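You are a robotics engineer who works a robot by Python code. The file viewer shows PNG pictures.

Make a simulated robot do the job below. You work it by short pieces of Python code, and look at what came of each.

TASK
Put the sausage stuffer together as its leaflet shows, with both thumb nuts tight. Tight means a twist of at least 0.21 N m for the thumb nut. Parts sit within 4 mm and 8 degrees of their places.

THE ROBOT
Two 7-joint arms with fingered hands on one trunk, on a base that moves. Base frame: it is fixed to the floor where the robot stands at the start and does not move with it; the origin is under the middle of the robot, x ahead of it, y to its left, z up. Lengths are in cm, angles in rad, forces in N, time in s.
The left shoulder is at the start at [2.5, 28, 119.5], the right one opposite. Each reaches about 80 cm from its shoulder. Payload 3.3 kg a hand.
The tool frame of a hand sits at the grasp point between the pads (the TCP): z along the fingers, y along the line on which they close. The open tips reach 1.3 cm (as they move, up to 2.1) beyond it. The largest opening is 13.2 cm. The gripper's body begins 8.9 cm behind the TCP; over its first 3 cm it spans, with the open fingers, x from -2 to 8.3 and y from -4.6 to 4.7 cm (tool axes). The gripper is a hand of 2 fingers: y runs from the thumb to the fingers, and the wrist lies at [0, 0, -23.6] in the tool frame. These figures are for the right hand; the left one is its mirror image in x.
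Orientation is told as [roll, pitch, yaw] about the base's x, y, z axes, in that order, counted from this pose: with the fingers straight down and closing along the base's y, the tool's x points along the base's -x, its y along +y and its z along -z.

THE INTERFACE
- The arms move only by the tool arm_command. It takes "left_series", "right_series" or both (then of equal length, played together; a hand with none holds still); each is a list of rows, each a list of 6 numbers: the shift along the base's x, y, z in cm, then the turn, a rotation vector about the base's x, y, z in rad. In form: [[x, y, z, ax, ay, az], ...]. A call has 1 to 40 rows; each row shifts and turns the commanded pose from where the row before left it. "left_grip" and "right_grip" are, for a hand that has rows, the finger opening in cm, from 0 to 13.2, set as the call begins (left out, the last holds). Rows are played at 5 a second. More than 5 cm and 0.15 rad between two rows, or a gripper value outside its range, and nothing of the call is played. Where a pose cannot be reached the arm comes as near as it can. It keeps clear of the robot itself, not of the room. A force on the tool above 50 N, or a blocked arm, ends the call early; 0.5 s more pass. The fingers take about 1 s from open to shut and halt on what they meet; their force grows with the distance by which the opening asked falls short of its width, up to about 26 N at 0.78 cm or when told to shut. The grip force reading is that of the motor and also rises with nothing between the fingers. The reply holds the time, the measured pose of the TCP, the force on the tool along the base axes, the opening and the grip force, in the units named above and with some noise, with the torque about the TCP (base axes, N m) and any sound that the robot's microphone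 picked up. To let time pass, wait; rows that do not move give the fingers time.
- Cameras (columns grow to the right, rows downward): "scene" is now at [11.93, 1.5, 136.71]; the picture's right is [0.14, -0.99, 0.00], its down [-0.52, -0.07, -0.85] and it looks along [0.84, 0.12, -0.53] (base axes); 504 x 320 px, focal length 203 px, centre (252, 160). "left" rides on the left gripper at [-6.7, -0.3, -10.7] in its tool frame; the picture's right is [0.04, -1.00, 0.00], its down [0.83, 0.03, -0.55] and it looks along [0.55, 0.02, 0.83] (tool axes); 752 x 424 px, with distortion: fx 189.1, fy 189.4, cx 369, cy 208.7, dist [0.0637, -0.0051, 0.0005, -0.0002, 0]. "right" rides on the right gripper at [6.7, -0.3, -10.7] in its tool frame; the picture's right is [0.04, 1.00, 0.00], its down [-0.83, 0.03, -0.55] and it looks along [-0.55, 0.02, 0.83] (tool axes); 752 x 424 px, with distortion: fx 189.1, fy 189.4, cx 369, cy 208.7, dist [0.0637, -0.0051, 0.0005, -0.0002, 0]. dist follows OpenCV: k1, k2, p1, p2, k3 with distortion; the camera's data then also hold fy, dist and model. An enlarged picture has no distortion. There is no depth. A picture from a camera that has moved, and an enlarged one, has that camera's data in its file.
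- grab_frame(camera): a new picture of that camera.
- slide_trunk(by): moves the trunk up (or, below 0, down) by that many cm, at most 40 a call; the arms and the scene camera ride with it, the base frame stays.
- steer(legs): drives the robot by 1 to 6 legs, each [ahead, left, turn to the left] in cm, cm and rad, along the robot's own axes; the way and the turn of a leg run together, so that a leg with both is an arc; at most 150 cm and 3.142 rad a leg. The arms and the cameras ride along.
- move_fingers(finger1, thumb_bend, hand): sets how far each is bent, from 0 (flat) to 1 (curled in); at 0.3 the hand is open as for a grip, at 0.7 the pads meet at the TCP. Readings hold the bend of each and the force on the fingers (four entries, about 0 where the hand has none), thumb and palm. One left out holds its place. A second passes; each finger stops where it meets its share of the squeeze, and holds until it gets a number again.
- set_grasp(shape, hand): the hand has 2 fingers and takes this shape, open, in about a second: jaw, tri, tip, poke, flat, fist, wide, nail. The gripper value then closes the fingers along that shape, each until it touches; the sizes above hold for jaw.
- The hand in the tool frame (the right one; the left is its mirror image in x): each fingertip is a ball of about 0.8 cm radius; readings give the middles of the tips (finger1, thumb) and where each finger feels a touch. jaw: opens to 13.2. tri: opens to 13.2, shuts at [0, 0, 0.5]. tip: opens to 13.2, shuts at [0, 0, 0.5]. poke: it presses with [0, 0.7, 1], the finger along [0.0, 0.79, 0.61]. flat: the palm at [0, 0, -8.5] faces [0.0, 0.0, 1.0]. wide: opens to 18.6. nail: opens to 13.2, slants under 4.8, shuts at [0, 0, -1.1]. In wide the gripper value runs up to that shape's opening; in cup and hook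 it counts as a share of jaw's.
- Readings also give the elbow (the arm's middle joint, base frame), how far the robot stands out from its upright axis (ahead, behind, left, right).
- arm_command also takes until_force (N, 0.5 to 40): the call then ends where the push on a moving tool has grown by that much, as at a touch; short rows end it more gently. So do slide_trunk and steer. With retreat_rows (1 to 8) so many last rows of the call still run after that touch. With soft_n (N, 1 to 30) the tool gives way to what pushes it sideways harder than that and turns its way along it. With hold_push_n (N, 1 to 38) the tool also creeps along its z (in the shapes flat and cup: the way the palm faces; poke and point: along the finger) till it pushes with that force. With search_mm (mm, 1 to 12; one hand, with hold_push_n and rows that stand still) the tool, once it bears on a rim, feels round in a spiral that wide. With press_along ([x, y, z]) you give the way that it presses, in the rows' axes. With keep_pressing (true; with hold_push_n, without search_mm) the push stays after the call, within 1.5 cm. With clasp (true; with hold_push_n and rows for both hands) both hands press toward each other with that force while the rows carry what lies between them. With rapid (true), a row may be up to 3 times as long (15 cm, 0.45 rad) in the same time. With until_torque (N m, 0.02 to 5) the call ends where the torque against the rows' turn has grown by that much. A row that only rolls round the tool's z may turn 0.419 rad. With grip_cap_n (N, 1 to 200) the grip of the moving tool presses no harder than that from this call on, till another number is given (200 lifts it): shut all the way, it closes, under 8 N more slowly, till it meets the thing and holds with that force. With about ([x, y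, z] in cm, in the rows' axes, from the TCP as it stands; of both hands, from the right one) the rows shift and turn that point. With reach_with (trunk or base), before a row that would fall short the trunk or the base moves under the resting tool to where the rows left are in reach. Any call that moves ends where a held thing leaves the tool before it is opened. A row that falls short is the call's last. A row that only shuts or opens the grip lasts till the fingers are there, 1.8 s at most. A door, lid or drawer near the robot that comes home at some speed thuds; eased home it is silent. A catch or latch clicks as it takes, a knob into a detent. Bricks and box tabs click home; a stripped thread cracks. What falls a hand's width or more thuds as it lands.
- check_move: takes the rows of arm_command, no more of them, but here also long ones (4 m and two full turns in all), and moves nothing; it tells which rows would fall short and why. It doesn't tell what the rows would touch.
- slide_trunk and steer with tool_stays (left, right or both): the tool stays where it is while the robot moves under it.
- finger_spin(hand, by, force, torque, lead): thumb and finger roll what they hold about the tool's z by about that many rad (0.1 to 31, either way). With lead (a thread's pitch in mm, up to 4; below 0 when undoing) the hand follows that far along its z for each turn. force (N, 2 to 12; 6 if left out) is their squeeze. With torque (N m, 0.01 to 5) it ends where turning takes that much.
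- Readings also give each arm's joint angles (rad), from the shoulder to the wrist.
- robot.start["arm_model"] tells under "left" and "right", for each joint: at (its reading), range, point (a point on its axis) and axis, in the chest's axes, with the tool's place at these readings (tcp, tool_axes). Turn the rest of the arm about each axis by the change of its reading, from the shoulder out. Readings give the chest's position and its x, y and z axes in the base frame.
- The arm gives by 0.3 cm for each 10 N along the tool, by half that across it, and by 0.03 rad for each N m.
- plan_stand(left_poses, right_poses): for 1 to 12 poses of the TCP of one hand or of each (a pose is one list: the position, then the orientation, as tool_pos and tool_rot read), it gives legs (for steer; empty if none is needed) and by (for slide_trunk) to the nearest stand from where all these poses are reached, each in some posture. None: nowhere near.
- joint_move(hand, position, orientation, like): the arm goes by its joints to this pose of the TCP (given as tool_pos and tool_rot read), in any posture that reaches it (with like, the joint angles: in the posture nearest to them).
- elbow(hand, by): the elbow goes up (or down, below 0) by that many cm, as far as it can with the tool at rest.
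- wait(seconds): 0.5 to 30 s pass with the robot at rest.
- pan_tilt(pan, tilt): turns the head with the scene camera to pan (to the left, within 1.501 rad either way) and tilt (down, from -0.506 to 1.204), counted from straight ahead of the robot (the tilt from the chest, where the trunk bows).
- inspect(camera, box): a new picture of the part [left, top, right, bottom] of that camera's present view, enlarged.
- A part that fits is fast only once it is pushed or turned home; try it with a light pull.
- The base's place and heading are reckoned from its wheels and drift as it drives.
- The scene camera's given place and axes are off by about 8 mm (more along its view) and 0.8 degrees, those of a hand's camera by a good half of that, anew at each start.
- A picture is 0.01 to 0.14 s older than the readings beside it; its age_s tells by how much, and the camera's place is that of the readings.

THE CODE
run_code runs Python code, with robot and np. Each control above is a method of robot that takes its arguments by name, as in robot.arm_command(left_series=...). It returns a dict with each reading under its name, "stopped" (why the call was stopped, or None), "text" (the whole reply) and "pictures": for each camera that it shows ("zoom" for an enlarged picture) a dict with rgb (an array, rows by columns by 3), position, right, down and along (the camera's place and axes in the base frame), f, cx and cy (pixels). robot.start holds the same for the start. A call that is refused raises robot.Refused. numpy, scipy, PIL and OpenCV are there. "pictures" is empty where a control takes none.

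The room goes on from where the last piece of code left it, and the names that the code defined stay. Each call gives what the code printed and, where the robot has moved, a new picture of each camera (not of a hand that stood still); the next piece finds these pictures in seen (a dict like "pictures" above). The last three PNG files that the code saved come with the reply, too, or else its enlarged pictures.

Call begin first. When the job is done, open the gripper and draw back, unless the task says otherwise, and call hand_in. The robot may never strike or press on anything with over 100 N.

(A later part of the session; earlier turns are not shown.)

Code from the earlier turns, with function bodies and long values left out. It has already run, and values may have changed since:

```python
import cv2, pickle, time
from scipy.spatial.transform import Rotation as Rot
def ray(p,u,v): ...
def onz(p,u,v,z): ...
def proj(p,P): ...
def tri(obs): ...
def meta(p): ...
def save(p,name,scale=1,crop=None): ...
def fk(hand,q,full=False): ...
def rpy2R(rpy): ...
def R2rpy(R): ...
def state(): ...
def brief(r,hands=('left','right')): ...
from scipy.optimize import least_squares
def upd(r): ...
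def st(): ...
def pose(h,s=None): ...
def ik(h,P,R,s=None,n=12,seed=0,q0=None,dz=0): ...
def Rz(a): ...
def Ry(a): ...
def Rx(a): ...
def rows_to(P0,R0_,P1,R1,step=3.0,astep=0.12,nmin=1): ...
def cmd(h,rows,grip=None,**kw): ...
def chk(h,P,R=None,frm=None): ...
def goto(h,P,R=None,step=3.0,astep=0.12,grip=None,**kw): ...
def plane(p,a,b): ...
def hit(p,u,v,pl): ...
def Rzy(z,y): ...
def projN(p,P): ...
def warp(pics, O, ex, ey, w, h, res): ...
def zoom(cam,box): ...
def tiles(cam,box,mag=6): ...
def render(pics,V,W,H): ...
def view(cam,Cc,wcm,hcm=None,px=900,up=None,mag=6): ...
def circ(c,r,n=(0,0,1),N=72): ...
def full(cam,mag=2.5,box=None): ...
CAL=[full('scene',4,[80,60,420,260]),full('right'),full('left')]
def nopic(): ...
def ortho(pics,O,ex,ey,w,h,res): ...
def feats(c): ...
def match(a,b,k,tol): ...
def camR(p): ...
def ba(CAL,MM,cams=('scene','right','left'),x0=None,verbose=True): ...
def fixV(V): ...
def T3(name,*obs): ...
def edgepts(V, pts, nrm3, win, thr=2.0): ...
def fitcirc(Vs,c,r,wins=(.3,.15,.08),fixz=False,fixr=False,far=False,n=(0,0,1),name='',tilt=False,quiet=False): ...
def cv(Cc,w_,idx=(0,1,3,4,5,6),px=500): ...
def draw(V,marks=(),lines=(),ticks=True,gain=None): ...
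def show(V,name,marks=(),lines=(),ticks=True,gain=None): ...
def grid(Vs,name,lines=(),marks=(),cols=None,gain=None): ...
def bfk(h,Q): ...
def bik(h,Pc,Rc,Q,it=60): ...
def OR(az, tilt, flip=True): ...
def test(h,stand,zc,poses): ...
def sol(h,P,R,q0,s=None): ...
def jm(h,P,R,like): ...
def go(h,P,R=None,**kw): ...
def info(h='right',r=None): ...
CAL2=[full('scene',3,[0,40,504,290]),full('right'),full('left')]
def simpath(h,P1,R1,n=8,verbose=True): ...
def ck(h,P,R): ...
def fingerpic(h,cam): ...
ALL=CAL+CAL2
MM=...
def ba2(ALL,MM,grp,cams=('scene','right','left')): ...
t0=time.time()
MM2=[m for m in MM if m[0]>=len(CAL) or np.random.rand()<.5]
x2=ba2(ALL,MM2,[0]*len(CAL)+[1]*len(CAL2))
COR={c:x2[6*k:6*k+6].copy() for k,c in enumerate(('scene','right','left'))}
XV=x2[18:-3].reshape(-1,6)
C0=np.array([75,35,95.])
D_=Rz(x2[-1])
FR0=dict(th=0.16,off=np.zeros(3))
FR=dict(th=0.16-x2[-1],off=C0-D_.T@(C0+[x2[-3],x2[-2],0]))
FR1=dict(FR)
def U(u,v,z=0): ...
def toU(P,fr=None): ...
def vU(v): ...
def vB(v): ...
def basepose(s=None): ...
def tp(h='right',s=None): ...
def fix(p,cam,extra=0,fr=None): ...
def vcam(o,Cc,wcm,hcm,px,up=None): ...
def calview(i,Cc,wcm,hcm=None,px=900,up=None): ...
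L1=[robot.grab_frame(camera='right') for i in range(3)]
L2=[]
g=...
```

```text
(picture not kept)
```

```python
def view(cam,Cc,wcm,hcm=None,px=600,up=None,mag=6):
    hcm=hcm or wcm
    p0=robot.grab_frame(camera=cam)['pictures'][cam];p=fix(p0,cam)
    V,W,H=vcam(p['position'],Cc,wcm,hcm,px,up)
    cs=np.array([proj(p,np.array(Cc)+i*wcm/2*V['right']+j*hcm/2*V['down']) for i in (-1,0,1) for j in (-1,0,1)])
    need=V['f']/p['f'];mag=float(np.clip(need*1.1,1.5,mag))
    T=tiles(cam,[cs[:,0].min()-1,cs[:,1].min()-1,cs[:,0].max()+1,cs[:,1].max()+1],mag)
    V['rgb']=render([fix(t,cam) for t in T]+[p],V,W,H);V['cam']=cam
    return V
def T3(name,*obs):
    X,e=tri(obs);print('%-14s'%name,X,e);return X
def fitcirc(Vs,c,r,wins=(.3,.15,.08),fixz=False,fixr=False,far=0,n=(0,0,1),name='',tilt=False,quiet=False):
    c=np.array(c,float);n0=np.array(n,float);p=np.r_[c,r,0,0];free=[0,1]+([] if fixz else [2])+([] if fixr else [3])+([4,5] if tilt else [])
    base=circ([0,0,0],1,n0,121)[:-1]
    def mod(p): return p[:3]+p[3]*Rot.from_rotvec([p[4],p[5],0]).apply(base)
    for w_ in wins:
        obs=[]
        for V in Vs:
            e,nn,ok,s=edgepts(V,mod(p),None,w_)
            if far:
                d=p[:3]-V['position'];d=d-n0*(d@n0);d/=np.linalg.norm(d);ok&=(base@d*(1 if far>0 else -1))>-.25
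            obs.append((V,e,nn,ok,s))
        def f(y):
            q=p.copy();q[free]=y;P=mod(q);out=[]
            for V,e,nn,ok,s in obs:
                u,v=projN(V,P);out.append((((np.c_[u,v]-e)*nn).sum(1)/s)[ok])
            return np.concatenate(out)
        o=least_squares(f,p[free],loss='cauchy',f_scale=w_/5);p[free]=o.x
    if not quiet: print('%-12s'%name,p[:3],'r %.3f'%p[3],'med %.3f n %d'%(np.median(abs(o.fun)),len(o.fun)),('tilt mrad %s'%(p[4:]*1e3)) if tilt else '')
    return (p[:3].copy(),p[3]) if not tilt else p.copy()
def cv(Cc,w_,idx,px=500): return [calview(i,Cc,w_,w_,px) for i in idx]
def go(h,P,R=None,**kw):
    return goto(h,U(*P),None if R is None else Rz(FR['th'])@R,**kw)
def sol(h,P,R,q0,s=None):
    s=s or st();C=np.array(s['chest axes']).T;cp=np.array(s['chest position'])
    Pc=(C.T@(U(*P)-cp))[None];Rc=(C.T@Rz(FR['th'])@R)[None]
    Q,e,m,pts=bik(h,Pc,Rc,np.array([q0],float),it=30);return Q[0],e[0],m[0],np.array([toU(cp+C@p) for p in pts[0]])
def info(h='right',r=None):
    r=r or st();P,R=tp(h,r);z=R[:,2];y=R[:,1]*(-1 if h=='right' else 1)
    print('%s P %s az %.3f tilt %.3f yroll %.3f F %s M %s w %.2f g %.1f q %s'%(h,P,np.arctan2(-y[0],y[1]),np.arccos(-z[2]),np.arcsin(R[2,1]),vU(r[h+'_ft_force']).round(1),vU(r[h+'_moment']),r[h+'_width'],r[h+'_grasp_force'],np.array(r[h+'_joint angles'])))
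    if r.get('stopped'): print('  STOPPED:',r['stopped'])
    known=('t:','left_','right_','trunk travel','robot x','stands out','chest','head pan','left joints allow','right joints allow')
    for l in r['text'].split('\n'):
        if l and not l.startswith(known): print('  >>',l)
OBS={'rodL':(82.85,47.68,.45,117.4),'rodR':(83.8,28.05,.45,117.4),'tallL':(75.75,39.4,.35,97.4),'tallR':(75.95,35.5,.35,97.4),'pegL':(69.4,47.2,.9,94.5),'pegR':(70.3,27.15,.5,94.7),
 'cyl':(89.7,13.35,6.55,106.9),'outlet':(82,13.45,1.4,96.7),'piston':(89.6,-1.6,.8,95.6),'wheel':(89,-16.4,6.2,92.9),'tubeN':(87.2,-28.1,1.05,112.8),'tubeF':(93.3,-28.2,1.05,112.8),'spindle':(80.85,-28,1.1,106.9),'nozB':(76.45,-22,1.6,101.8),'nozS':(74.8,-28.2,1.3,101.5),'bush':(59.3,-28.1,2,93.4),'plate':(75.5,-1,1.7,92.8),'cap':(71.3,-27,1.4,92.6),'noz':(68,2.8,1.6,94.3),'bridge':(65.4,-15.4,2.2,93.8),'bridgeL':(66.2,-7,2.2,93.8),'bridgeR':(64.7,-24,2.2,93.8)}
def handsph(h,w_):
    j2=np.interp(w_,[0,1.5,6,13.2,18.6],[2.3,2.95,4.7,7.1,9.2]);j1=np.interp(w_,[0,1.5,6,13.2,18.6],[4.1,4.6,5.7,5.85,6.8]);t=w_/2+.8;sx=1 if h=='right' else -1
    S=[]
    for s_ in (1,-1):
        S+=[(0,s_*t,.5,.8,'tip'),(0,s_*j2,-1.2,.95,'j2'),(0,s_*(j1+j2)/2,-2.9,1,'mid'),(0,s_*j1,-4.5,1.2,'j1'),(0,s_*(j1+3)/2,-6.6,1.2,'prox'),(0,s_*2.6,-10.9,2.3,'palm')]
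    S+=[(0,0,-10.9,2.2,'palm'),(0,0,-14.5,4.2,'body'),(0,0,-18.5,4.3,'body'),(0,0,-23.6,5.8,'wrist'),(sx*6.7,0,-11.7,2.4,'cam'),(sx*4,0,-12,1.8,'cam'),(sx*6.5,0,-15,1.2,'cable')]
    return np.array([s_[:3] for s_ in S],float),np.array([s_[3] for s_ in S]),[s_[4] for s_ in S]
def clear(X,r,names,skip=()):
    out=[]
    for k,(a,b,rr,zt) in OBS.items():
        if k in skip: continue
        dr=np.hypot(X[:,0]-a,X[:,1]-b)-rr;dz=X[:,2]-zt
        d=np.where((dr>0)&(dz>0),np.hypot(dr,dz),np.maximum(dr,dz))-r;i=d.argmin();out.append((d[i],k,names[i]))
    ontab=(X[:,0]>53)&(X[:,1]>-34)&(X[:,1]<66)
    for k,d in (('table',np.where(ontab,X[:,2]-np.where((X[:,1]>23)&(X[:,0]>64),91.9,90.85),99)-r),('wall',97-X[:,0]-r),('shelf',np.where((X[:,0]<74)&(X[:,2]<159),np.hypot(74-X[:,0],159-X[:,2]),np.maximum(74-X[:,0],159-X[:,2]))-r),('sideshelf',np.maximum(76-X[:,1],140-X[:,2])-r)):
        if k in skip: continue
        i=d.argmin();out.append((d[i],k,names[i]))
    return out
def plan(h,wps,w_=None,skip=(),held=None,nshow=3):
    # wps: list of (P,R); held: list of (tool xyz, r)
    P0,Ra=tp(h);q=np.array(st()[h+'_joint angles']);w_=st()[h+'_width'] if w_ is None else w_;S,r,nm=handsph(h,w_)
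    if held is not None:
        S=np.vstack([S,[a for a,b in held]]);r=np.r_[r,[b for a,b in held]];nm=nm+['HELD']*len(held)
    rows=[]
    for P1,R1 in wps:
        P1=np.array(P1,float);R1=Ra if R1 is None else R1;rv=Rot.from_matrix(R1@Ra.T).as_rotvec();n=int(max(np.linalg.norm(P1-P0)/1.5,np.linalg.norm(rv)/.08,1))+1;best={};mm=9
        for t in np.linspace(0,1,n+1)[1:]:
            P=P0+t*(P1-P0);R=Rot.from_rotvec(rv*t).as_matrix()@Ra
            q,e,m,pts=sol(h,P,R,q);mm=min(mm,m if e<.2 else -1)
            X=np.vstack([P+S@R.T,pts[4],(pts[4]+pts[3])/2,pts[3]])
            for d,k,nn in clear(X,np.r_[r,6,5,6],nm+['j5','forearm','elbow'],skip):
                if d<best.get(k,(99,))[0]: best[k]=(d,nn)
        b=sorted(best.items(),key=lambda t:t[1][0])[:nshow]
        print(' ->',P1,'margin %.2f'%mm,q.round(1),'; '.join('%s-%s %.1f'%(k,v[1],v[0]) for k,v in b))
        nn=int(max(np.ceil(np.linalg.norm(P1-P0)/6),np.ceil(np.linalg.norm(rv)/.25),1));rows+=[list(map(float,np.r_[vB(P1-P0)/nn,vB(rv)/nn]))]*nn
        P0,Ra=P1,R1
    if len(rows)<=40: print('  check:',robot.check_move(**{h+'_series':rows})['text'].split('\n')[0])
def run(h,wps,**kw):
    for P,R in wps:
        r=go(h,P,R,**kw)
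        if r['stopped'] or 'out of reach' in r['text']: info(h);return False
    info(h);return True
Vs=cv([77,-13.3,92],13,(4,13,0),px=520);grid(Vs,'a.png',gain=.5);VT=Vs
Vs=cv([70.3,37.2,92],14,(7,6,12),px=520);grid(Vs,'b.png');VR=Vs
```

```text
at 166 s; pictures: a.png, b.png
```

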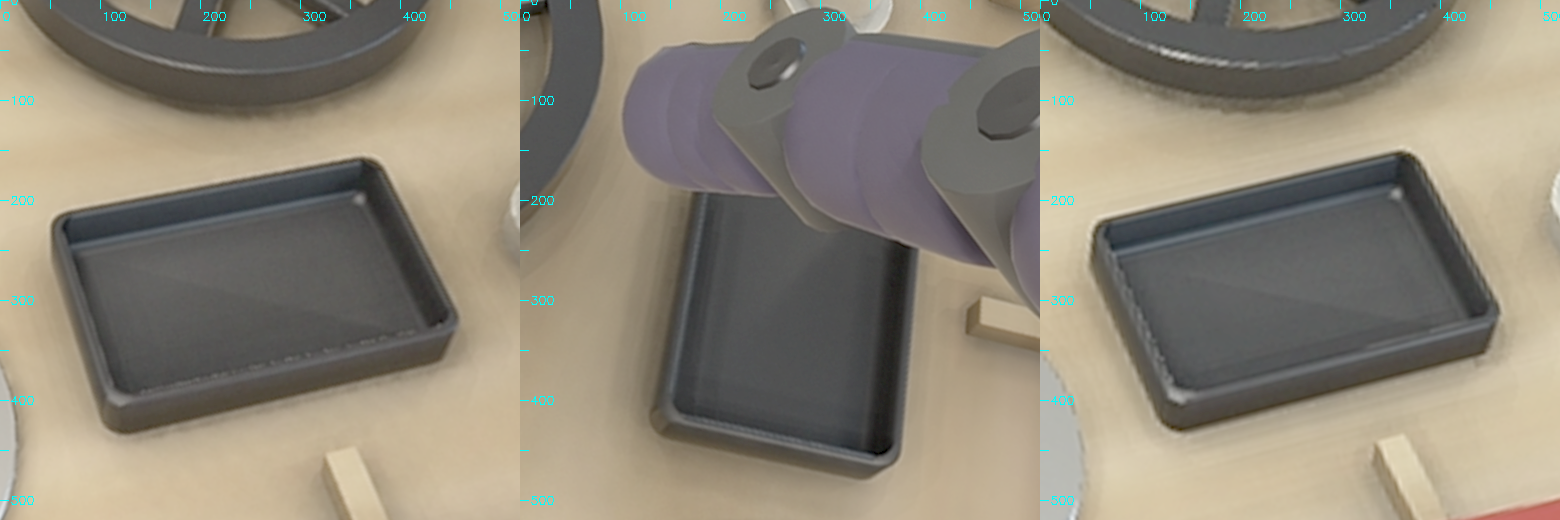

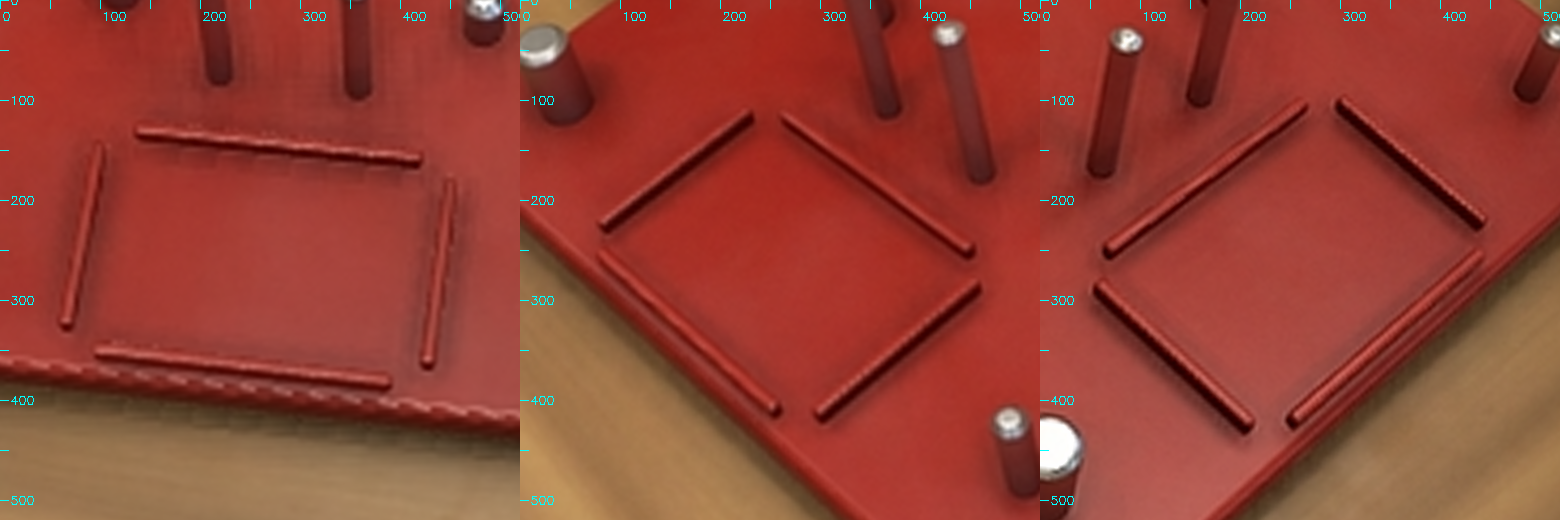

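```python
a,b,c=VR
rib={}
for n,p1,p2,p3 in [('Bl',(139,131),(265,117),(68,248)),('Br',(417,159),(449,248),(263,104)),('Fl',(100,350),(83,255),(253,417)),('Fr',(386,381),(255,408),(438,254)),('Lb',(99,148),(229,114),(58,286)),('Lf',(66,323),(84,224),(209,424)),('Rb',(451,181),(456,284),(300,102)),('Rf',(427,361),(300,412),(441,219))]:
    rib[n]=T3(n,(a,*p1),(b,*p2),(c,*p3))
rc=np.mean(list(rib.values()),0);print('centre',rc,'LR',np.linalg.norm(rib['Lb']+rib['Lf']-rib['Rb']-rib['Rf'])/2,'FB',np.linalg.norm(rib['Bl']+rib['Br']-rib['Fl']-rib['Fr'])/2)
d=rib['Bl']-rib['Br']+rib['Fl']-rib['Fr'];print('yaw',np.arctan2(-d[0],d[1]))
from scipy.spatial import ConvexHull
def fithull(Vs,model,p,free,wins=(.4,.2,.1),name='',mask=None):
    # model(p)-> Nx3 vertices of a convex body; fits its outline
    p=np.array(p,float)
    for w_ in wins:
        obs=[]
        for V in Vs:
            X=model(p);u,v=projN(V,X);hv=ConvexHull(np.c_[u,v]).vertices
            for i,j in zip(hv,np.roll(hv,-1)):
                L=np.linalg.norm(X[i]-X[j])
                if L<1.2: continue
                t=np.linspace(.12,.88,max(int(L*3),5));e,nn,ok,s=edgepts(V,X[i]+t[:,None]*(X[j]-X[i]),None,w_);obs.append((V,i,j,t,e,nn,ok,s))
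        def f(y):
            q=p.copy();q[free]=y;X=model(q);out=[]
            for V,i,j,t,e,nn,ok,s in obs:
                u,v=projN(V,X[i]+t[:,None]*(X[j]-X[i]));out.append((((np.c_[u,v]-e)*nn).sum(1)/s)[ok])
            return np.concatenate(out)
        o=least_squares(f,p[free],loss='cauchy',f_scale=w_/5);p[free]=o.x
    print(name,p.round(3).tolist(),'med %.3f n %d'%(np.median(abs(o.fun)),len(o.fun)));return p
BX=np.array([[i,j,k] for k in (-1,1) for i,j in ((-1,-1),(1,-1),(1,1),(-1,1))])/2
def box(p): return p[:3]+Rot.from_euler('xyz',p[3:6]).apply(BX*p[6:9])
def boxl(X): return [X[[0,1,2,3,0]],X[[4,5,6,7,4]]]+[X[[i,i+4]] for i in range(4)]
tray=fithull(VT+cv([77,-13.3,92],13,(3,7,12)),box,[77,-13.3,91.5,0,0,0,5.9,8.9,1.4],[0,1,2,5,6,7,8],name='tray')
grid(VT,'a.png',boxl(box(tray)),gain=.5)
```

```text
Bl             [73.55 41.22 92.23] [0.02, 0.05, 0.07]
Br             [73.93 33.51 92.24] [0.04, 0.02, 0.01]
Fl             [66.9  40.88 92.26] [0.04, 0.04, 0.05]
Fr             [67.28 33.2  92.22] [0.03, 0.03, 0.04]
Lb             [72.88 42.2  92.19] [0.02, 0.01, 0.03]
Lf             [67.52 41.91 92.22] [0.01, 0.01, 0.01]
Rb             [73.37 32.51 92.18] [0.03, 0.04, 0.01]
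Rf             [68.01 32.24 92.24] [0.02, 0.03, 0.03]
centre [70.43 37.21 92.22] LR 9.69114566267412 FB 6.660760919098987
yaw 0.04934684654427374
tray [76.492, -12.937, 91.63, 0.0, 0.0, -0.013, 5.85, 8.889, 1.438] med 0.009 n 255
at 166 s; pictures: a.png
```

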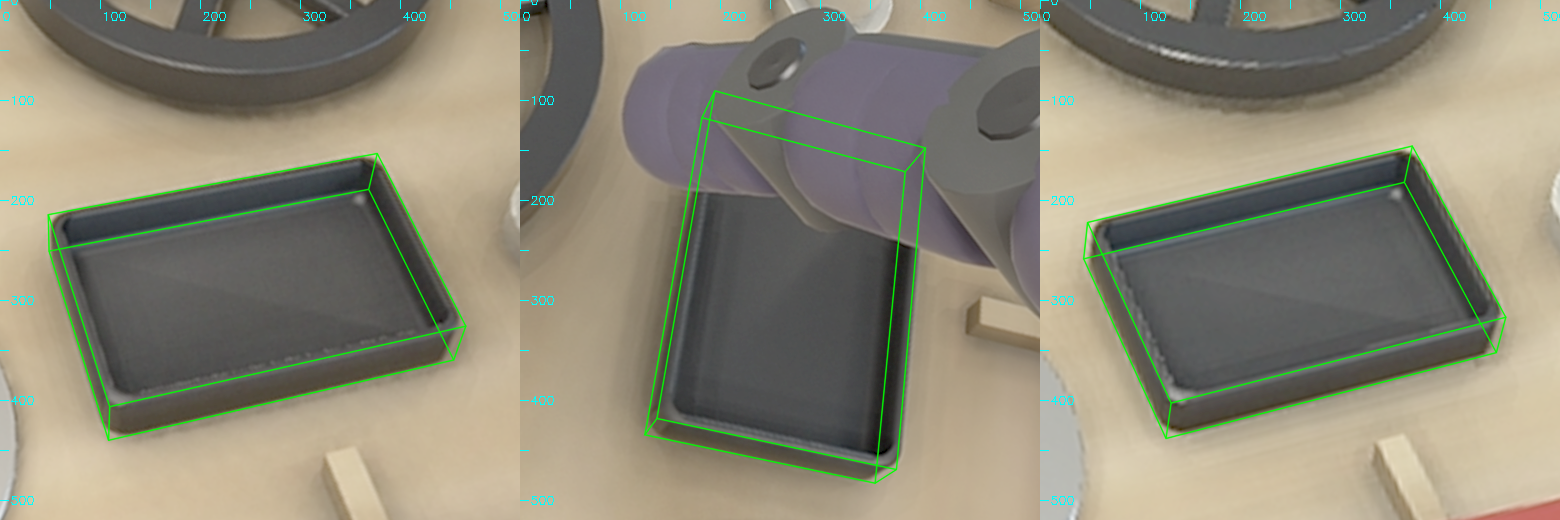

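```python
def tcp(tipc,R,dz=0.52): return np.array(tipc,float)-R[:,2]*dz
for tl_ in (.35,.55,.75):
    print('tilt',tl_)
    Rp=OR(-.013,tl_);Rq=OR(.049,tl_)
    g=tcp([76.49,-12.94,92.15],Rp);q_=tcp([70.43,37.21,93.2],Rq)
    plan('right',[([76,-9,106],Rp),(g+[0,0,6],Rp),(g,Rp),(g+[0,0,7],Rp),([70,10,100],Rq),(q_+[0,0,7],Rq),(q_,Rq)],w_=10.5)
```

```text
tilt 0.35
 -> [ 76.  -9. 106.] margin 0.20 [-0.1  0.1  0.7  2.1  0.7 -1.8  0.8] cyl-tip 2.6; nozB-tip 5.7; wall-tip 11.2
 -> [ 76.31 -12.94  98.64] margin 0.24 [ 0.2 -0.1  1.1  1.8  0.8 -1.5  0.2] nozB-j2 0.4; plate-tip 6.1; table-tip 6.5
 -> [ 76.31 -12.94  92.64] margin 0.26 [ 0.5 -0.1  1.5  1.6  0.7 -1.3 -0.1] nozB-j2 0.4; table-tip 0.5; plate-j2 3.2
 -> [ 76.31 -12.94  99.64] margin 0.27 [ 0.2 -0.1  1.   1.9  0.8 -1.6  0.2] nozB-j2 0.4; table-tip 1.9; plate-tip 3.6
 -> [ 70.  10. 100.] margin 0.25 [-0.2  0.5 -0.5  2.2  0.8 -1.5  1.9] nozB-j2 1.9; noz-tip 4.6; plate-tip 5.6
 -> [ 70.25  37.2  100.69] margin 0.28 [ 0.5 -0.1 -1.1  1.3  0.9 -1.6  2.1] pegR-tip 4.3; noz-tip 4.8; tallL-tip 5.2
 -> [70.25 37.2  93.69] margin 0.19 [ 0.4 -0.2 -0.8  1.1  0.8 -1.3  2.1] table-tip 0.5; pegL-j2 2.0; pegR-j2 2.4
  check: every row is in reach
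tilt 0.55
 -> [ 76.  -9. 106.] margin 0.22 [ 0.1 -0.2  0.9  2.2  1.  -1.6  0.2] cyl-tip 2.6; nozB-tip 5.7; wall-tip 11.2
 -> [ 76.22 -12.94  98.59] margin 0.16 [ 0.7 -0.1  1.8  1.9  0.9 -1.4 -0.7] nozB-j2 0.5; plate-tip 6.1; table-tip 6.5
 -> [ 76.22 -12.94  92.59] margin 0.32 [ 0.9 -0.   2.2  1.7  0.4 -1.2 -0.6] nozB-j2 0.5; table-tip 0.5; plate-j2 3.2
 -> [ 76.22 -12.94  99.59] margin 0.26 [ 0.7 -0.1  1.7  1.9  0.9 -1.4 -0.6] nozB-j2 0.5; table-tip 1.9; plate-tip 3.6
 -> [ 70.  10. 100.] margin -1.00 [ 1.3 -0.4  2.6  2.4 -1.  -1.   0.5] nozB-j2 1.9; noz-tip 4.6; plate-tip 5.6
 -> [ 70.16  37.2  100.64] margin -1.00 [ 0.8 -0.4  2.6  0.  -1.5  1.8 -3. ] shelf-j5 -0.7; pegR-tip 4.3; noz-tip 4.9
 -> [70.16 37.2  93.64] margin -1.00 [ 0.6 -0.4  2.6  0.  -1.5  1.2 -2.6] table-tip 0.5; pegL-j2 2.0; pegR-j2 2.4
  check: right hand would fall short: row 11, 12, 13, 14, 15, 16, 17, 18, 19 (row 11: the arm would meet the robot's body; short by 3.4 cm and 0.0 rad; another posture of the arm reaches the last pose; with reach_with the robot looks for a place from which the rows are in reach)
tilt 0.75
 -> [ 76.  -9. 106.] margin 0.07 [-0.5  0.   1.   2.2 -1.  -0.9  2.4] cyl-tip 2.6; nozB-tip 5.8; wall-tip 11.2
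 -> [ 76.14 -12.94  98.53] margin 0.36 [-0.4 -0.   1.   1.9 -0.7 -0.7  2. ] nozB-j2 0.6; plate-tip 6.1; table-tip 6.5
 -> [ 76.14 -12.94  92.53] margin 0.37 [-0.4 -0.   0.9  1.6 -0.5 -0.5  1.8] table-tip 0.5; nozB-j2 0.6; plate-j2 3.1
 -> [ 76.14 -12.94  99.53] margin 0.37 [-0.4 -0.   1.   1.9 -0.8 -0.7  2. ] nozB-j2 0.6; table-tip 1.9; plate-j2 3.5
 -> [ 70.  10. 100.] margin 0.32 [-0.5  0.2 -0.4  2.1  1.  -0.8  1.5] nozB-j2 2.0; noz-tip 4.7; plate-tip 5.7
 -> [ 70.08  37.19 100.58] margin 0.03 [ 0.2 -0.4 -0.9  1.1  1.4 -0.8  1.6] pegR-tip 4.4; noz-tip 5.0; tallL-tip 5.2
 -> [70.08 37.19 93.58] margin 0.08 [ 0.3 -0.2 -1.2  0.8  1.1 -1.   2.3] table-tip 0.5; pegL-j2 2.0; pegR-j2 2.4
  check: right hand would fall short: row 12, 15, 16, 17, 18, 19 (row 12: the arm would meet the robot's body; short by 3.9 cm and 0.0 rad; another posture of the arm reaches the last pose; with reach_with the robot looks for a place from which the rows are in reach)
at 166 s; pictures: scene
```

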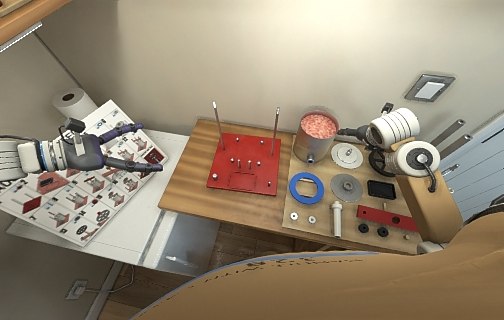

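```python
def settle(h,P,R=None,n=2,tol=.04,**kw):
    for i in range(n):
        P0,Ra=tp(h);Rt=Ra if R is None else R
        if np.linalg.norm(P0-P)<tol and np.linalg.norm(Rot.from_matrix(Rt@Ra.T).as_rotvec())<.004: break
        go(h,P,Rt,**kw);upd(robot.wait(seconds=.5))
def tipsW(h='right'):
    P,R=tp(h);return np.array([P+R@np.array(t) for t in st()[h+'_fingertips']])
Rp=OR(-.013,.35);g=tcp([76.49,-12.94,92.15],Rp)
run('right',[([78,-6,107],Rp)],grip=10.4)
run('right',[(g+[0,.3,11],Rp),(g+[0,.3,4],Rp)],step=2)
upd(robot.wait(seconds=.5));info();print(tipsW())
V=view('right',[76.5,-13,92],20,14,800);show(V,'a.png',lines=boxl(box(tray)),marks=tipsW())
```

```text
right P [ 77.97  -5.89 107.23] az -0.018 tilt 0.356 yroll -0.000 F [-0.2  0.  -0.1] M [-0.05  0.01  0.  ] w 9.63 g 0.0 q [ 0.14 -0.15  0.98  2.16 -0.16 -1.8   1.23]
right P [ 76.17 -12.79  96.6 ] az -0.017 tilt 0.344 yroll 0.000 F [ 0.8 -0.6  1. ] M [-0.   -0.01  0.  ] w 10.20 g 0.1 q [ 0.21 -0.16  1.32  1.8  -0.09 -1.47  0.83]
right P [ 76.19 -12.77  96.61] az -0.017 tilt 0.344 yroll 0.000 F [ 0.8 -0.7  0.4] M [ 0.01 -0.   -0.02] w 10.20 g 0.1 q [ 0.21 -0.16  1.32  1.8  -0.09 -1.46  0.83]
[[ 76.23 -18.71  96.1 ]
 [ 76.44  -6.76  96.06]]
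at 170 s; pictures: scene, right, a.png
```

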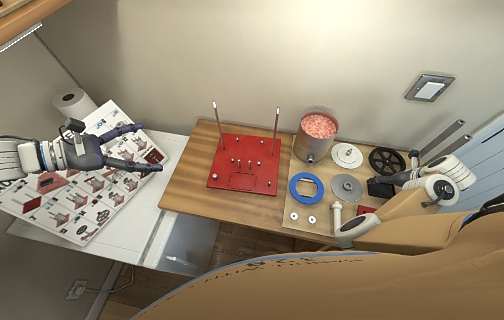

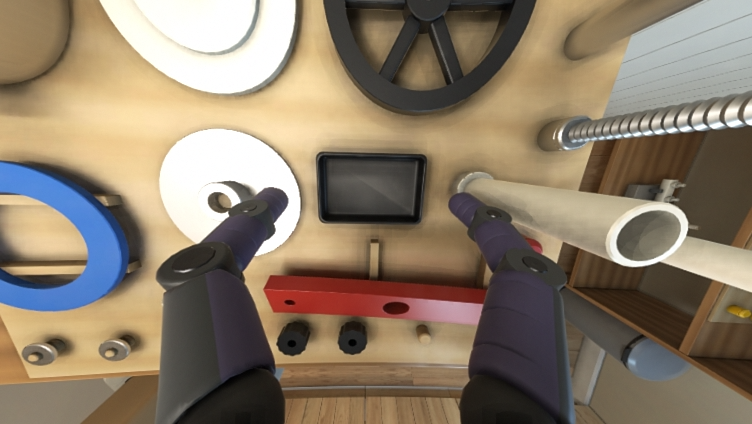

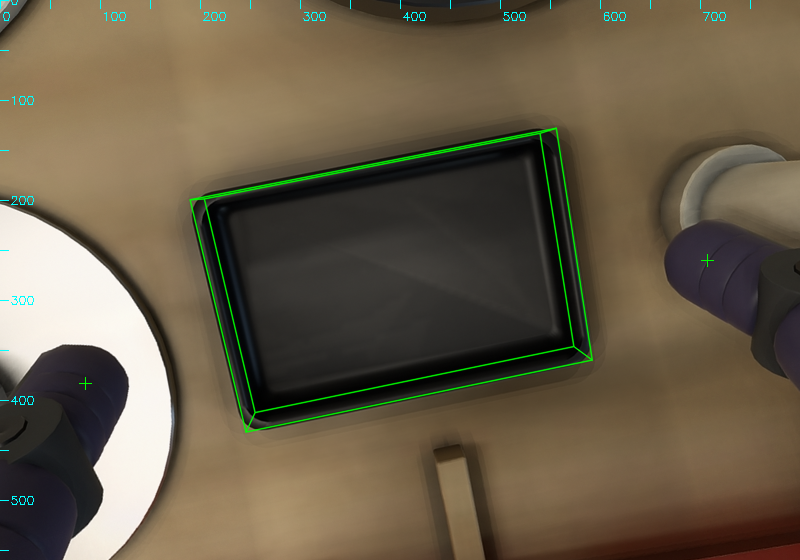

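```python
def vcam(o,Cc,wcm,hcm,px,up=None):
    a=np.array(Cc,float)-o;d=np.linalg.norm(a);a/=d
    if up is None: up=np.array([1.,0,0]) if a[2]<-.9 else np.array([0,0,1.])
    rt=np.cross(a,up);rt/=np.linalg.norm(rt);dn=np.cross(a,rt)
    W=int(px);H=int(px*hcm/wcm)
    return dict(position=o,right=rt,down=dn,along=a,f=px*d/wcm,cx=W/2,cy=H/2),W,H
def grip(h,w_,cap=None,n=6):
    kw={} if cap is None else dict(grip_cap_n=cap)
    return cmd(h,[[0]*6]*n,grip=w_,**kw)
go('right',g+[0,0,1],Rp,step=1,until_force=4);info()
settle('right',g,Rp,until_force=4);info();print(tipsW())
r=grip('right',0,10);info();print(tipsW(),r['right_finger forces'])
V=view('right',[76.5,-13,92],20,14,800);show(V,'a.png',lines=boxl(box(tray)),marks=tipsW())
```

```text
right P [ 76.41 -12.68  93.61] az -0.017 tilt 0.350 yroll 0.007 F [-0.2  0.5 -0.7] M [-0.01  0.   -0.03] w 10.20 g 0.0 q [ 0.21 -0.16  1.34  1.69 -0.09 -1.34  0.81]
right P [ 76.23 -12.86  92.57] az -0.008 tilt 0.347 yroll -0.003 F [-0.5  0.4  0.7] M [-0.   -0.01  0.03] w 10.20 g 0.0 q [ 0.22 -0.15  1.38  1.65 -0.11 -1.32  0.79]
[[ 76.32 -18.8   92.04]
 [ 76.42  -6.84  92.03]]
right P [ 76.23 -12.87  92.58] az -0.009 tilt 0.347 yroll -0.001 F [0.8 0.5 0.4] M [ 0.01 -0.02  0.02] w 8.31 g 10.0 q [ 0.22 -0.15  1.38  1.65 -0.11 -1.32  0.79]
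[[ 76.35 -17.81  92.11]
 [ 76.46  -7.66  92.05]] [9.1, 0.0, 0.0, 0.1, 9.2, 0.1]
at 176 s; pictures: scene, right, a.png
```

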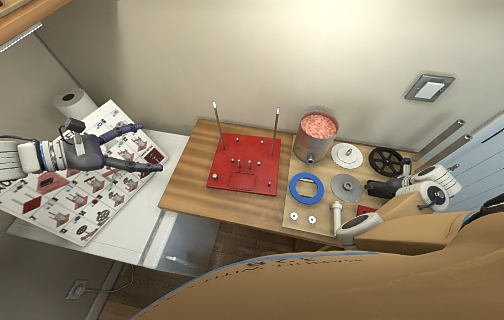

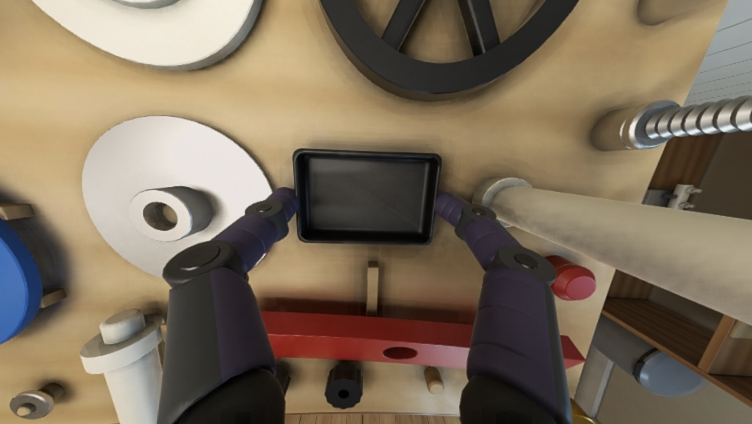

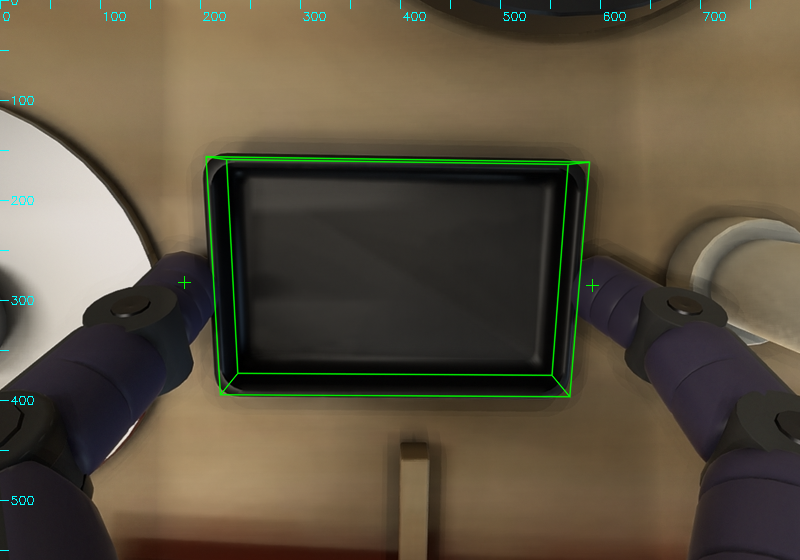

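```python
P0,Ra=tp();run('right',[(P0+[0,.2,2],Rp)],step=.8);run('right',[(P0+[0,.5,7],Rp)],step=1.5)
upd(robot.wait(seconds=.5));info()
P1,R1_=tp()
V=view('right',[76.5,-12.5,99],16,12,700)
t2=tray.copy();t2[:3]+=P1-P0;t2[6:9]=[5.9,8.95,1.44]
t2=fithull([V],box,t2,[0,1,2,5],name='held');show(V,'a.png',lines=boxl(box(t2)),marks=tipsW(),gain=.6)
print('rel',R1_.T@(t2[:3]-P1),'before',Ra.T@(tray[:3]-P0))
Rq=OR(.049,.35);q_=tcp([70.43,37.21,93.2],Rq)
plan('right',[([70,10,100],Rq),(q_+[0,0,6],Rq)],held=[((0,0,.5),4)])
```

```text
right P [ 76.18 -12.61  94.62] az -0.019 tilt 0.356 yroll -0.001 F [-0.2  0.4 -1.4] M [-0.03 -0.01  0.03] w 8.31 g 9.9 q [ 0.23 -0.17  1.36  1.73 -0.1  -1.38  0.8 ]
right P [ 76.21 -12.53  99.44] az -0.010 tilt 0.346 yroll 0.004 F [ 0.6  0.5 -0.5] M [-0.01  0.03  0.  ] w 8.31 g 10.1 q [ 0.21 -0.16  1.29  1.9  -0.07 -1.56  0.83]
right P [ 76.22 -12.5   99.44] az -0.010 tilt 0.346 yroll 0.002 F [ 1.   0.3 -1. ] M [0.   0.01 0.02] w 8.31 g 10.0 q [ 0.22 -0.16  1.3   1.9  -0.07 -1.56  0.83]
held [76.541, -12.375, 98.601, 0.0, 0.0, -0.016, 5.9, 8.95, 1.44] med 0.002 n 69
rel [ 0.02 -0.13  0.9 ] before [-0.07  0.07  0.98]
 -> [ 70.  10. 100.] margin 0.16 [-0.2  0.5 -0.5  2.2  0.8 -1.5  1.9] noz-HELD 1.6; plate-HELD 2.5; nozB-mid 3.0
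 -> [70.25 37.2  99.69] margin 0.30 [ 0.5 -0.1 -1.   1.3  0.9 -1.6  2.1] pegR-HELD 0.6; tallR-HELD 1.5; tallL-HELD 1.7
  check: every row is in reach
at 179 s; pictures: scene, right, a.png
```

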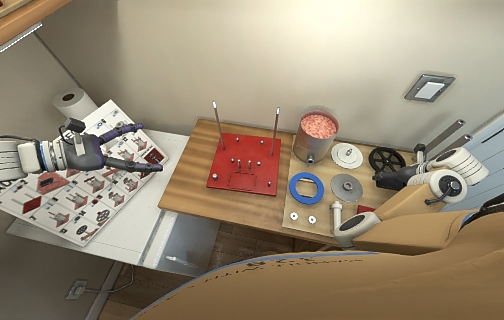

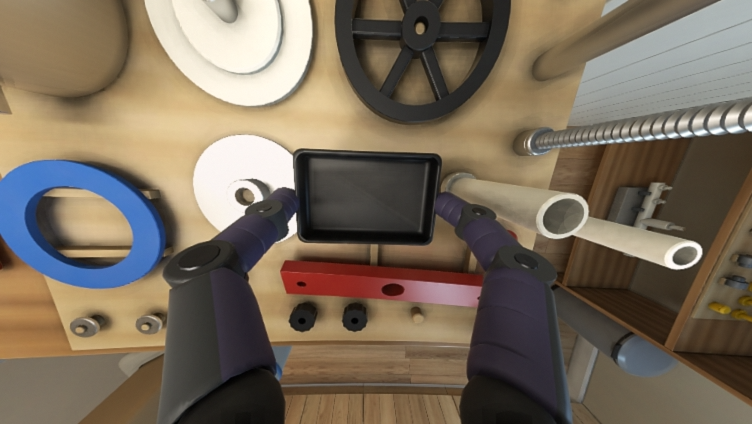

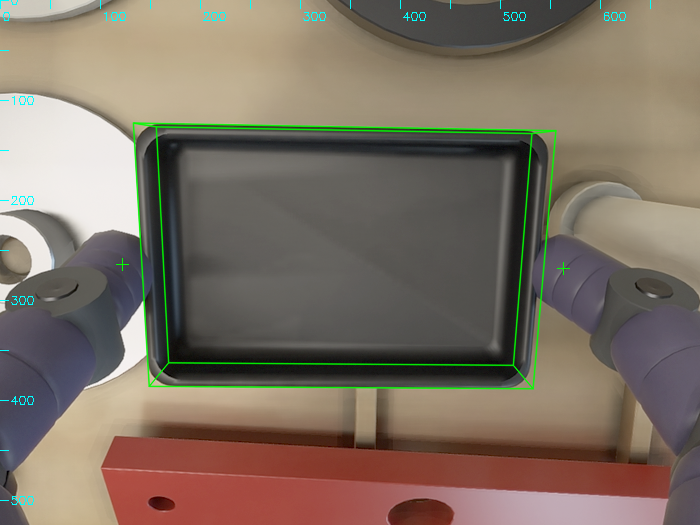

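```python
rel=R1_.T@(t2[:3]-P1)
Rq=OR(.049+.006,.348)
tgt=np.array([70.43,37.21,91.88+.75])
run('right',[([70,10,101],Rq),(tgt-Rq@rel+[-.5,0,7],Rq)],step=2.5)
run('right',[(tgt-Rq@rel+[0,0,1.5],Rq)],step=1,until_force=4)
settle('right',tgt-Rq@rel+[0,0,1.2],Rq);info()
P1,R1_=tp();t3=t2.copy();t3[:3]=P1+R1_@rel;t3[5]=.049
Vs=[view(c,[70.4,37.2,93],15,12,560) for c in ('right','scene','left')]
grid(Vs,'a.png',lines=boxl(box(t3)),marks=list(rib.values()))
t4=fithull(Vs,box,t3,[0,1,2,3,4,5],wins=(.25,.15,.08),name='held');print(t3)
```

```text
right P [ 69.59  37.18 100.61] az 0.058 tilt 0.350 yroll 0.001 F [-0.5  1.   0.9] M [0.01 0.02 0.03] w 8.30 g 9.9 q [ 0.45  0.01 -0.97  1.47  0.31 -1.66  2.64]
right P [70.1  36.95 95.16] az 0.059 tilt 0.349 yroll -0.002 F [ 0.   0.2 -0.6] M [ 0.01 -0.01 -0.01] w 8.30 g 10.0 q [ 0.4  -0.02 -0.94  1.27  0.31 -1.44  2.62]
right P [70.23 37.16 94.64] az 0.061 tilt 0.351 yroll 0.000 F [-0.2 -0.8 -0.5] M [ 0.02 -0.02 -0.03] w 8.30 g 9.9 q [ 0.41 -0.04 -0.93  1.23  0.3  -1.42  2.62]
held [70.41, 37.242, 93.746, -0.008, -0.014, 0.051, 5.9, 8.95, 1.44] med 0.006 n 130
[70.55 37.31 93.8   0.    0.    0.05  5.9   8.95  1.44]
at 190 s; pictures: scene, right, a.png
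```

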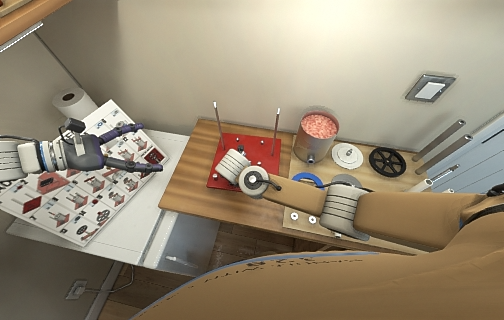

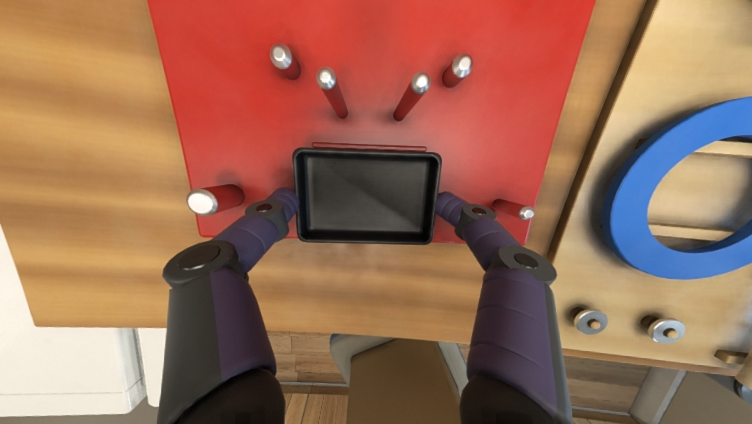

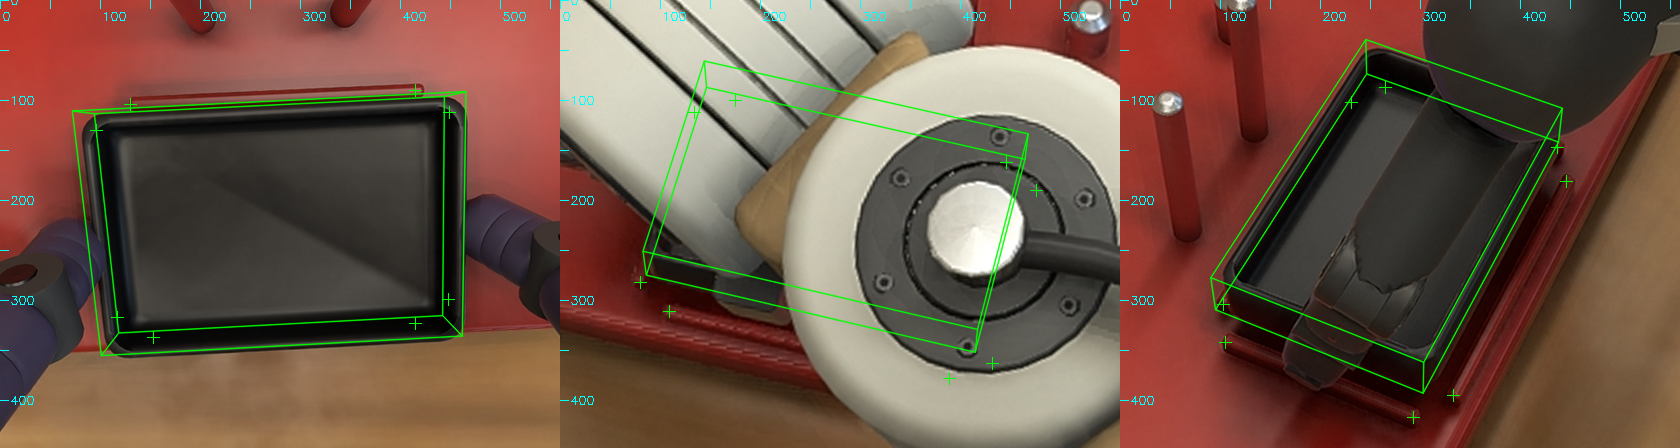

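```python
def down(h,d,f=3,step=.15,**kw):
    n=int(np.ceil(d/step));return cmd(h,[[0,0,-d/n,0,0,0]]*n,until_force=f,**kw)
def shift(h,d,n=None,rv=(0,0,0),**kw):
    d=vB(d);rv=vB(rv);n=n or int(max(1,np.ceil(np.linalg.norm(d)/1.5),np.ceil(np.linalg.norm(rv)/.1)));return cmd(h,[np.r_[d/n,rv/n]]*n,**kw)
def hold(t=.5): return upd(robot.wait(seconds=t))
down('right',1.6);info();hold();info()
P1,R1_=tp();print('tray centre',P1+R1_@rel)
```

```text
right P [70.06 37.15 93.6 ] az 0.060 tilt 0.351 yroll 0.002 F [0.4 0.2 0.9] M [-0.04 -0.02 -0.02] w 8.25 g 10.0 q [ 0.4  -0.05 -0.93  1.19  0.3  -1.39  2.62]
  STOPPED: stopped in row 9 (right hand): the force on the tool changed by as much as was asked; the commanded pose now lies on the row's line, as far along as the tool got
  >> stopped in row 9 (right hand): the force on the tool changed by as much as was asked; the commanded pose now lies on the row's line, as far along as the tool got
right P [70.05 37.17 93.58] az 0.060 tilt 0.351 yroll 0.002 F [-0.4 -0.4  1.1] M [-0.1  -0.   -0.02] w 8.25 g 9.4 q [ 0.4  -0.05 -0.93  1.19  0.31 -1.38  2.62]
tray centre [70.37 37.32 92.74]
at 193 s; pictures: scene, right
```

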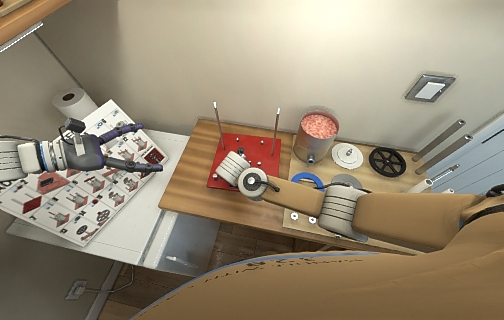

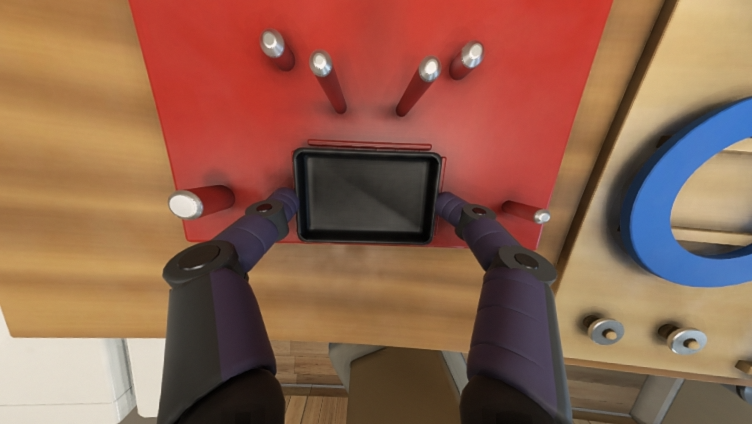

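```python
t3[:3]=P1+R1_@rel
Vs=[view(c,[70.4,37.2,92.5],14,11,760) for c in ('right','left')]
grid(Vs,'a.png',marks=list(rib.values()),gain=.7);print(tipsW(),st()['right_finger forces'],[ (k,v) for k,v in st().items() if 'touch' in k])
```

```text
[[70.52 32.25 93.12]
 [69.92 42.38 93.03]] [10.3, 0.0, 0.1, 0.0, 9.1, 0.0] [('right_touch', [[0.04, 4.41, 0.61], [-0.06, -4.73, 0.49]])]
at 193 s; pictures: a.png
```

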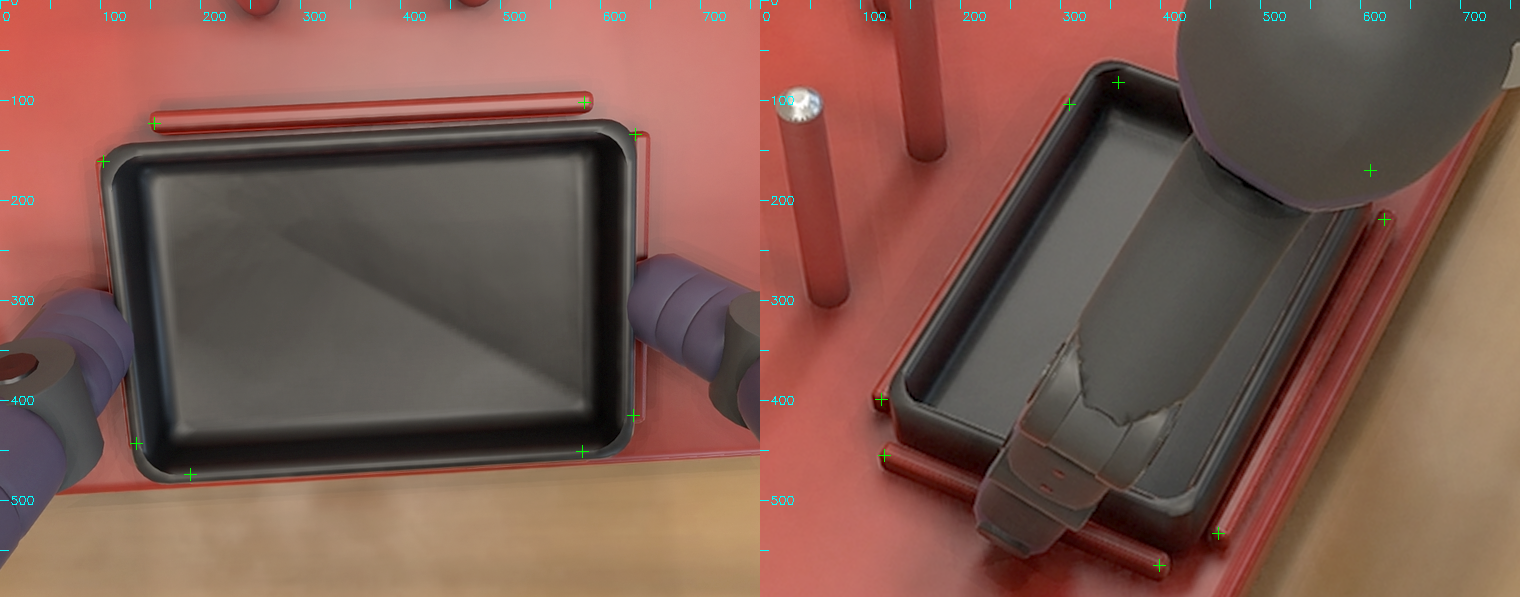

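```python
grip('right',10.2);shift('right',[0,0,3],3);shift('right',[-1,0,7]);hold();info()
Vs=[view(c,[70.4,37.2,92.5],15,12,600) for c in ('right','left')]
t4=fithull(Vs,box,[70.43,37.21,92.62,0,0,.049,5.9,8.95,1.44],[0,1,2,3,4,5],wins=(.25,.15,.08),name='tray')
grid(Vs,'a.png',marks=list(rib.values()),lines=boxl(box(t4)),gain=.7)
```

```text
right P [ 69.28  37.19 103.42] az 0.061 tilt 0.351 yroll 0.000 F [-1.1  0.3  0.2] M [-0.01  0.02 -0.01] w 10.29 g 0.0 q [ 0.48  0.02 -1.    1.56  0.38 -1.76  2.6 ]
tray [70.311, 37.245, 92.687, 0.032, -0.004, 0.044, 5.9, 8.95, 1.44] med 0.008 n 114
at 198 s; pictures: scene, right, a.png
```

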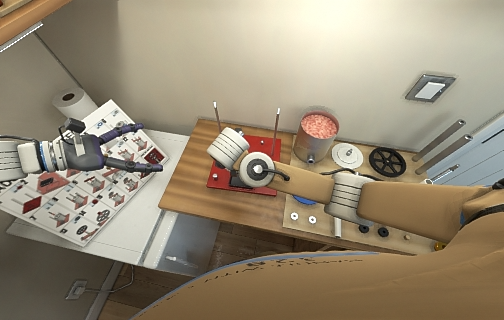

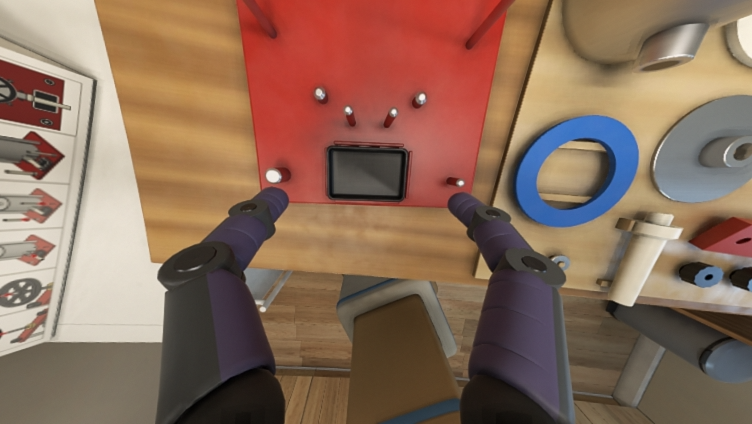

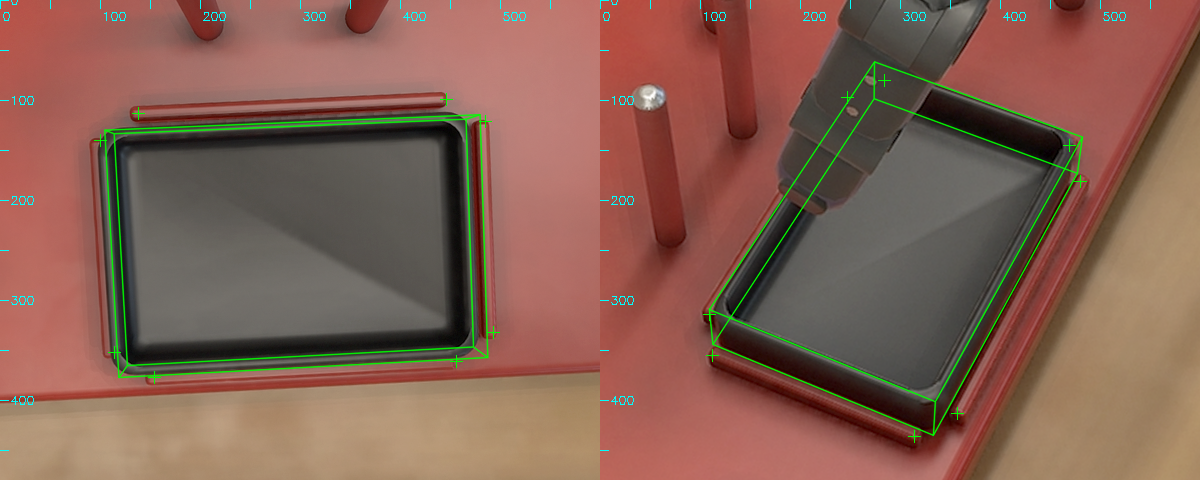

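```python
Vs=cv([89.7,13.35,106.8],17,(0,7,8,13,9,3,5));G={};G['rim']=fitcirc(Vs,[89.7,13.35,106.85],6.5,wins=(.25,.12,.06),name='rim')
Vs=cv([81.2,13.45,95.35],5,(0,3,5,6,7),px=300);G['out']=fitcirc(Vs,[81.2,13.45,95.35],.85,wins=(.2,.1,.05),n=(-1,0,0),name='outlet hole');G['outO']=fitcirc(Vs,G['out'][0],1.35,wins=(.2,.1,.05),n=(-1,0,0),name='outlet outer',fixz=True)
grid(Vs,'a.png',lines=[circ(*G['out'],n=(1,0,0)),circ(*G['outO'],n=(1,0,0))])
Vp=[view('right',[83.3,37.8,93.5],22,22,700),view('left',[83.3,37.8,93.5],22,22,700)]
pins=[np.array(p) for p in ([88.25,43.23,93.6],[88.72,32.93,93.6],[78.53,32.47,93.6],[77.92,42.75,93.6],[75.75,39.42,97.4],[75.94,35.47,97.4])]
grid(Vp,'b.png',marks=pins)
```

```text
rim          [ 89.8   13.33 106.8 ] r 6.520 med 0.011 n 396 
outlet hole  [81.24 13.43 95.32] r 0.822 med 0.002 n 172 
outlet outer [81.26 13.42 95.32] r 1.348 med 0.003 n 95
at 198 s; pictures: a.png, b.png
```

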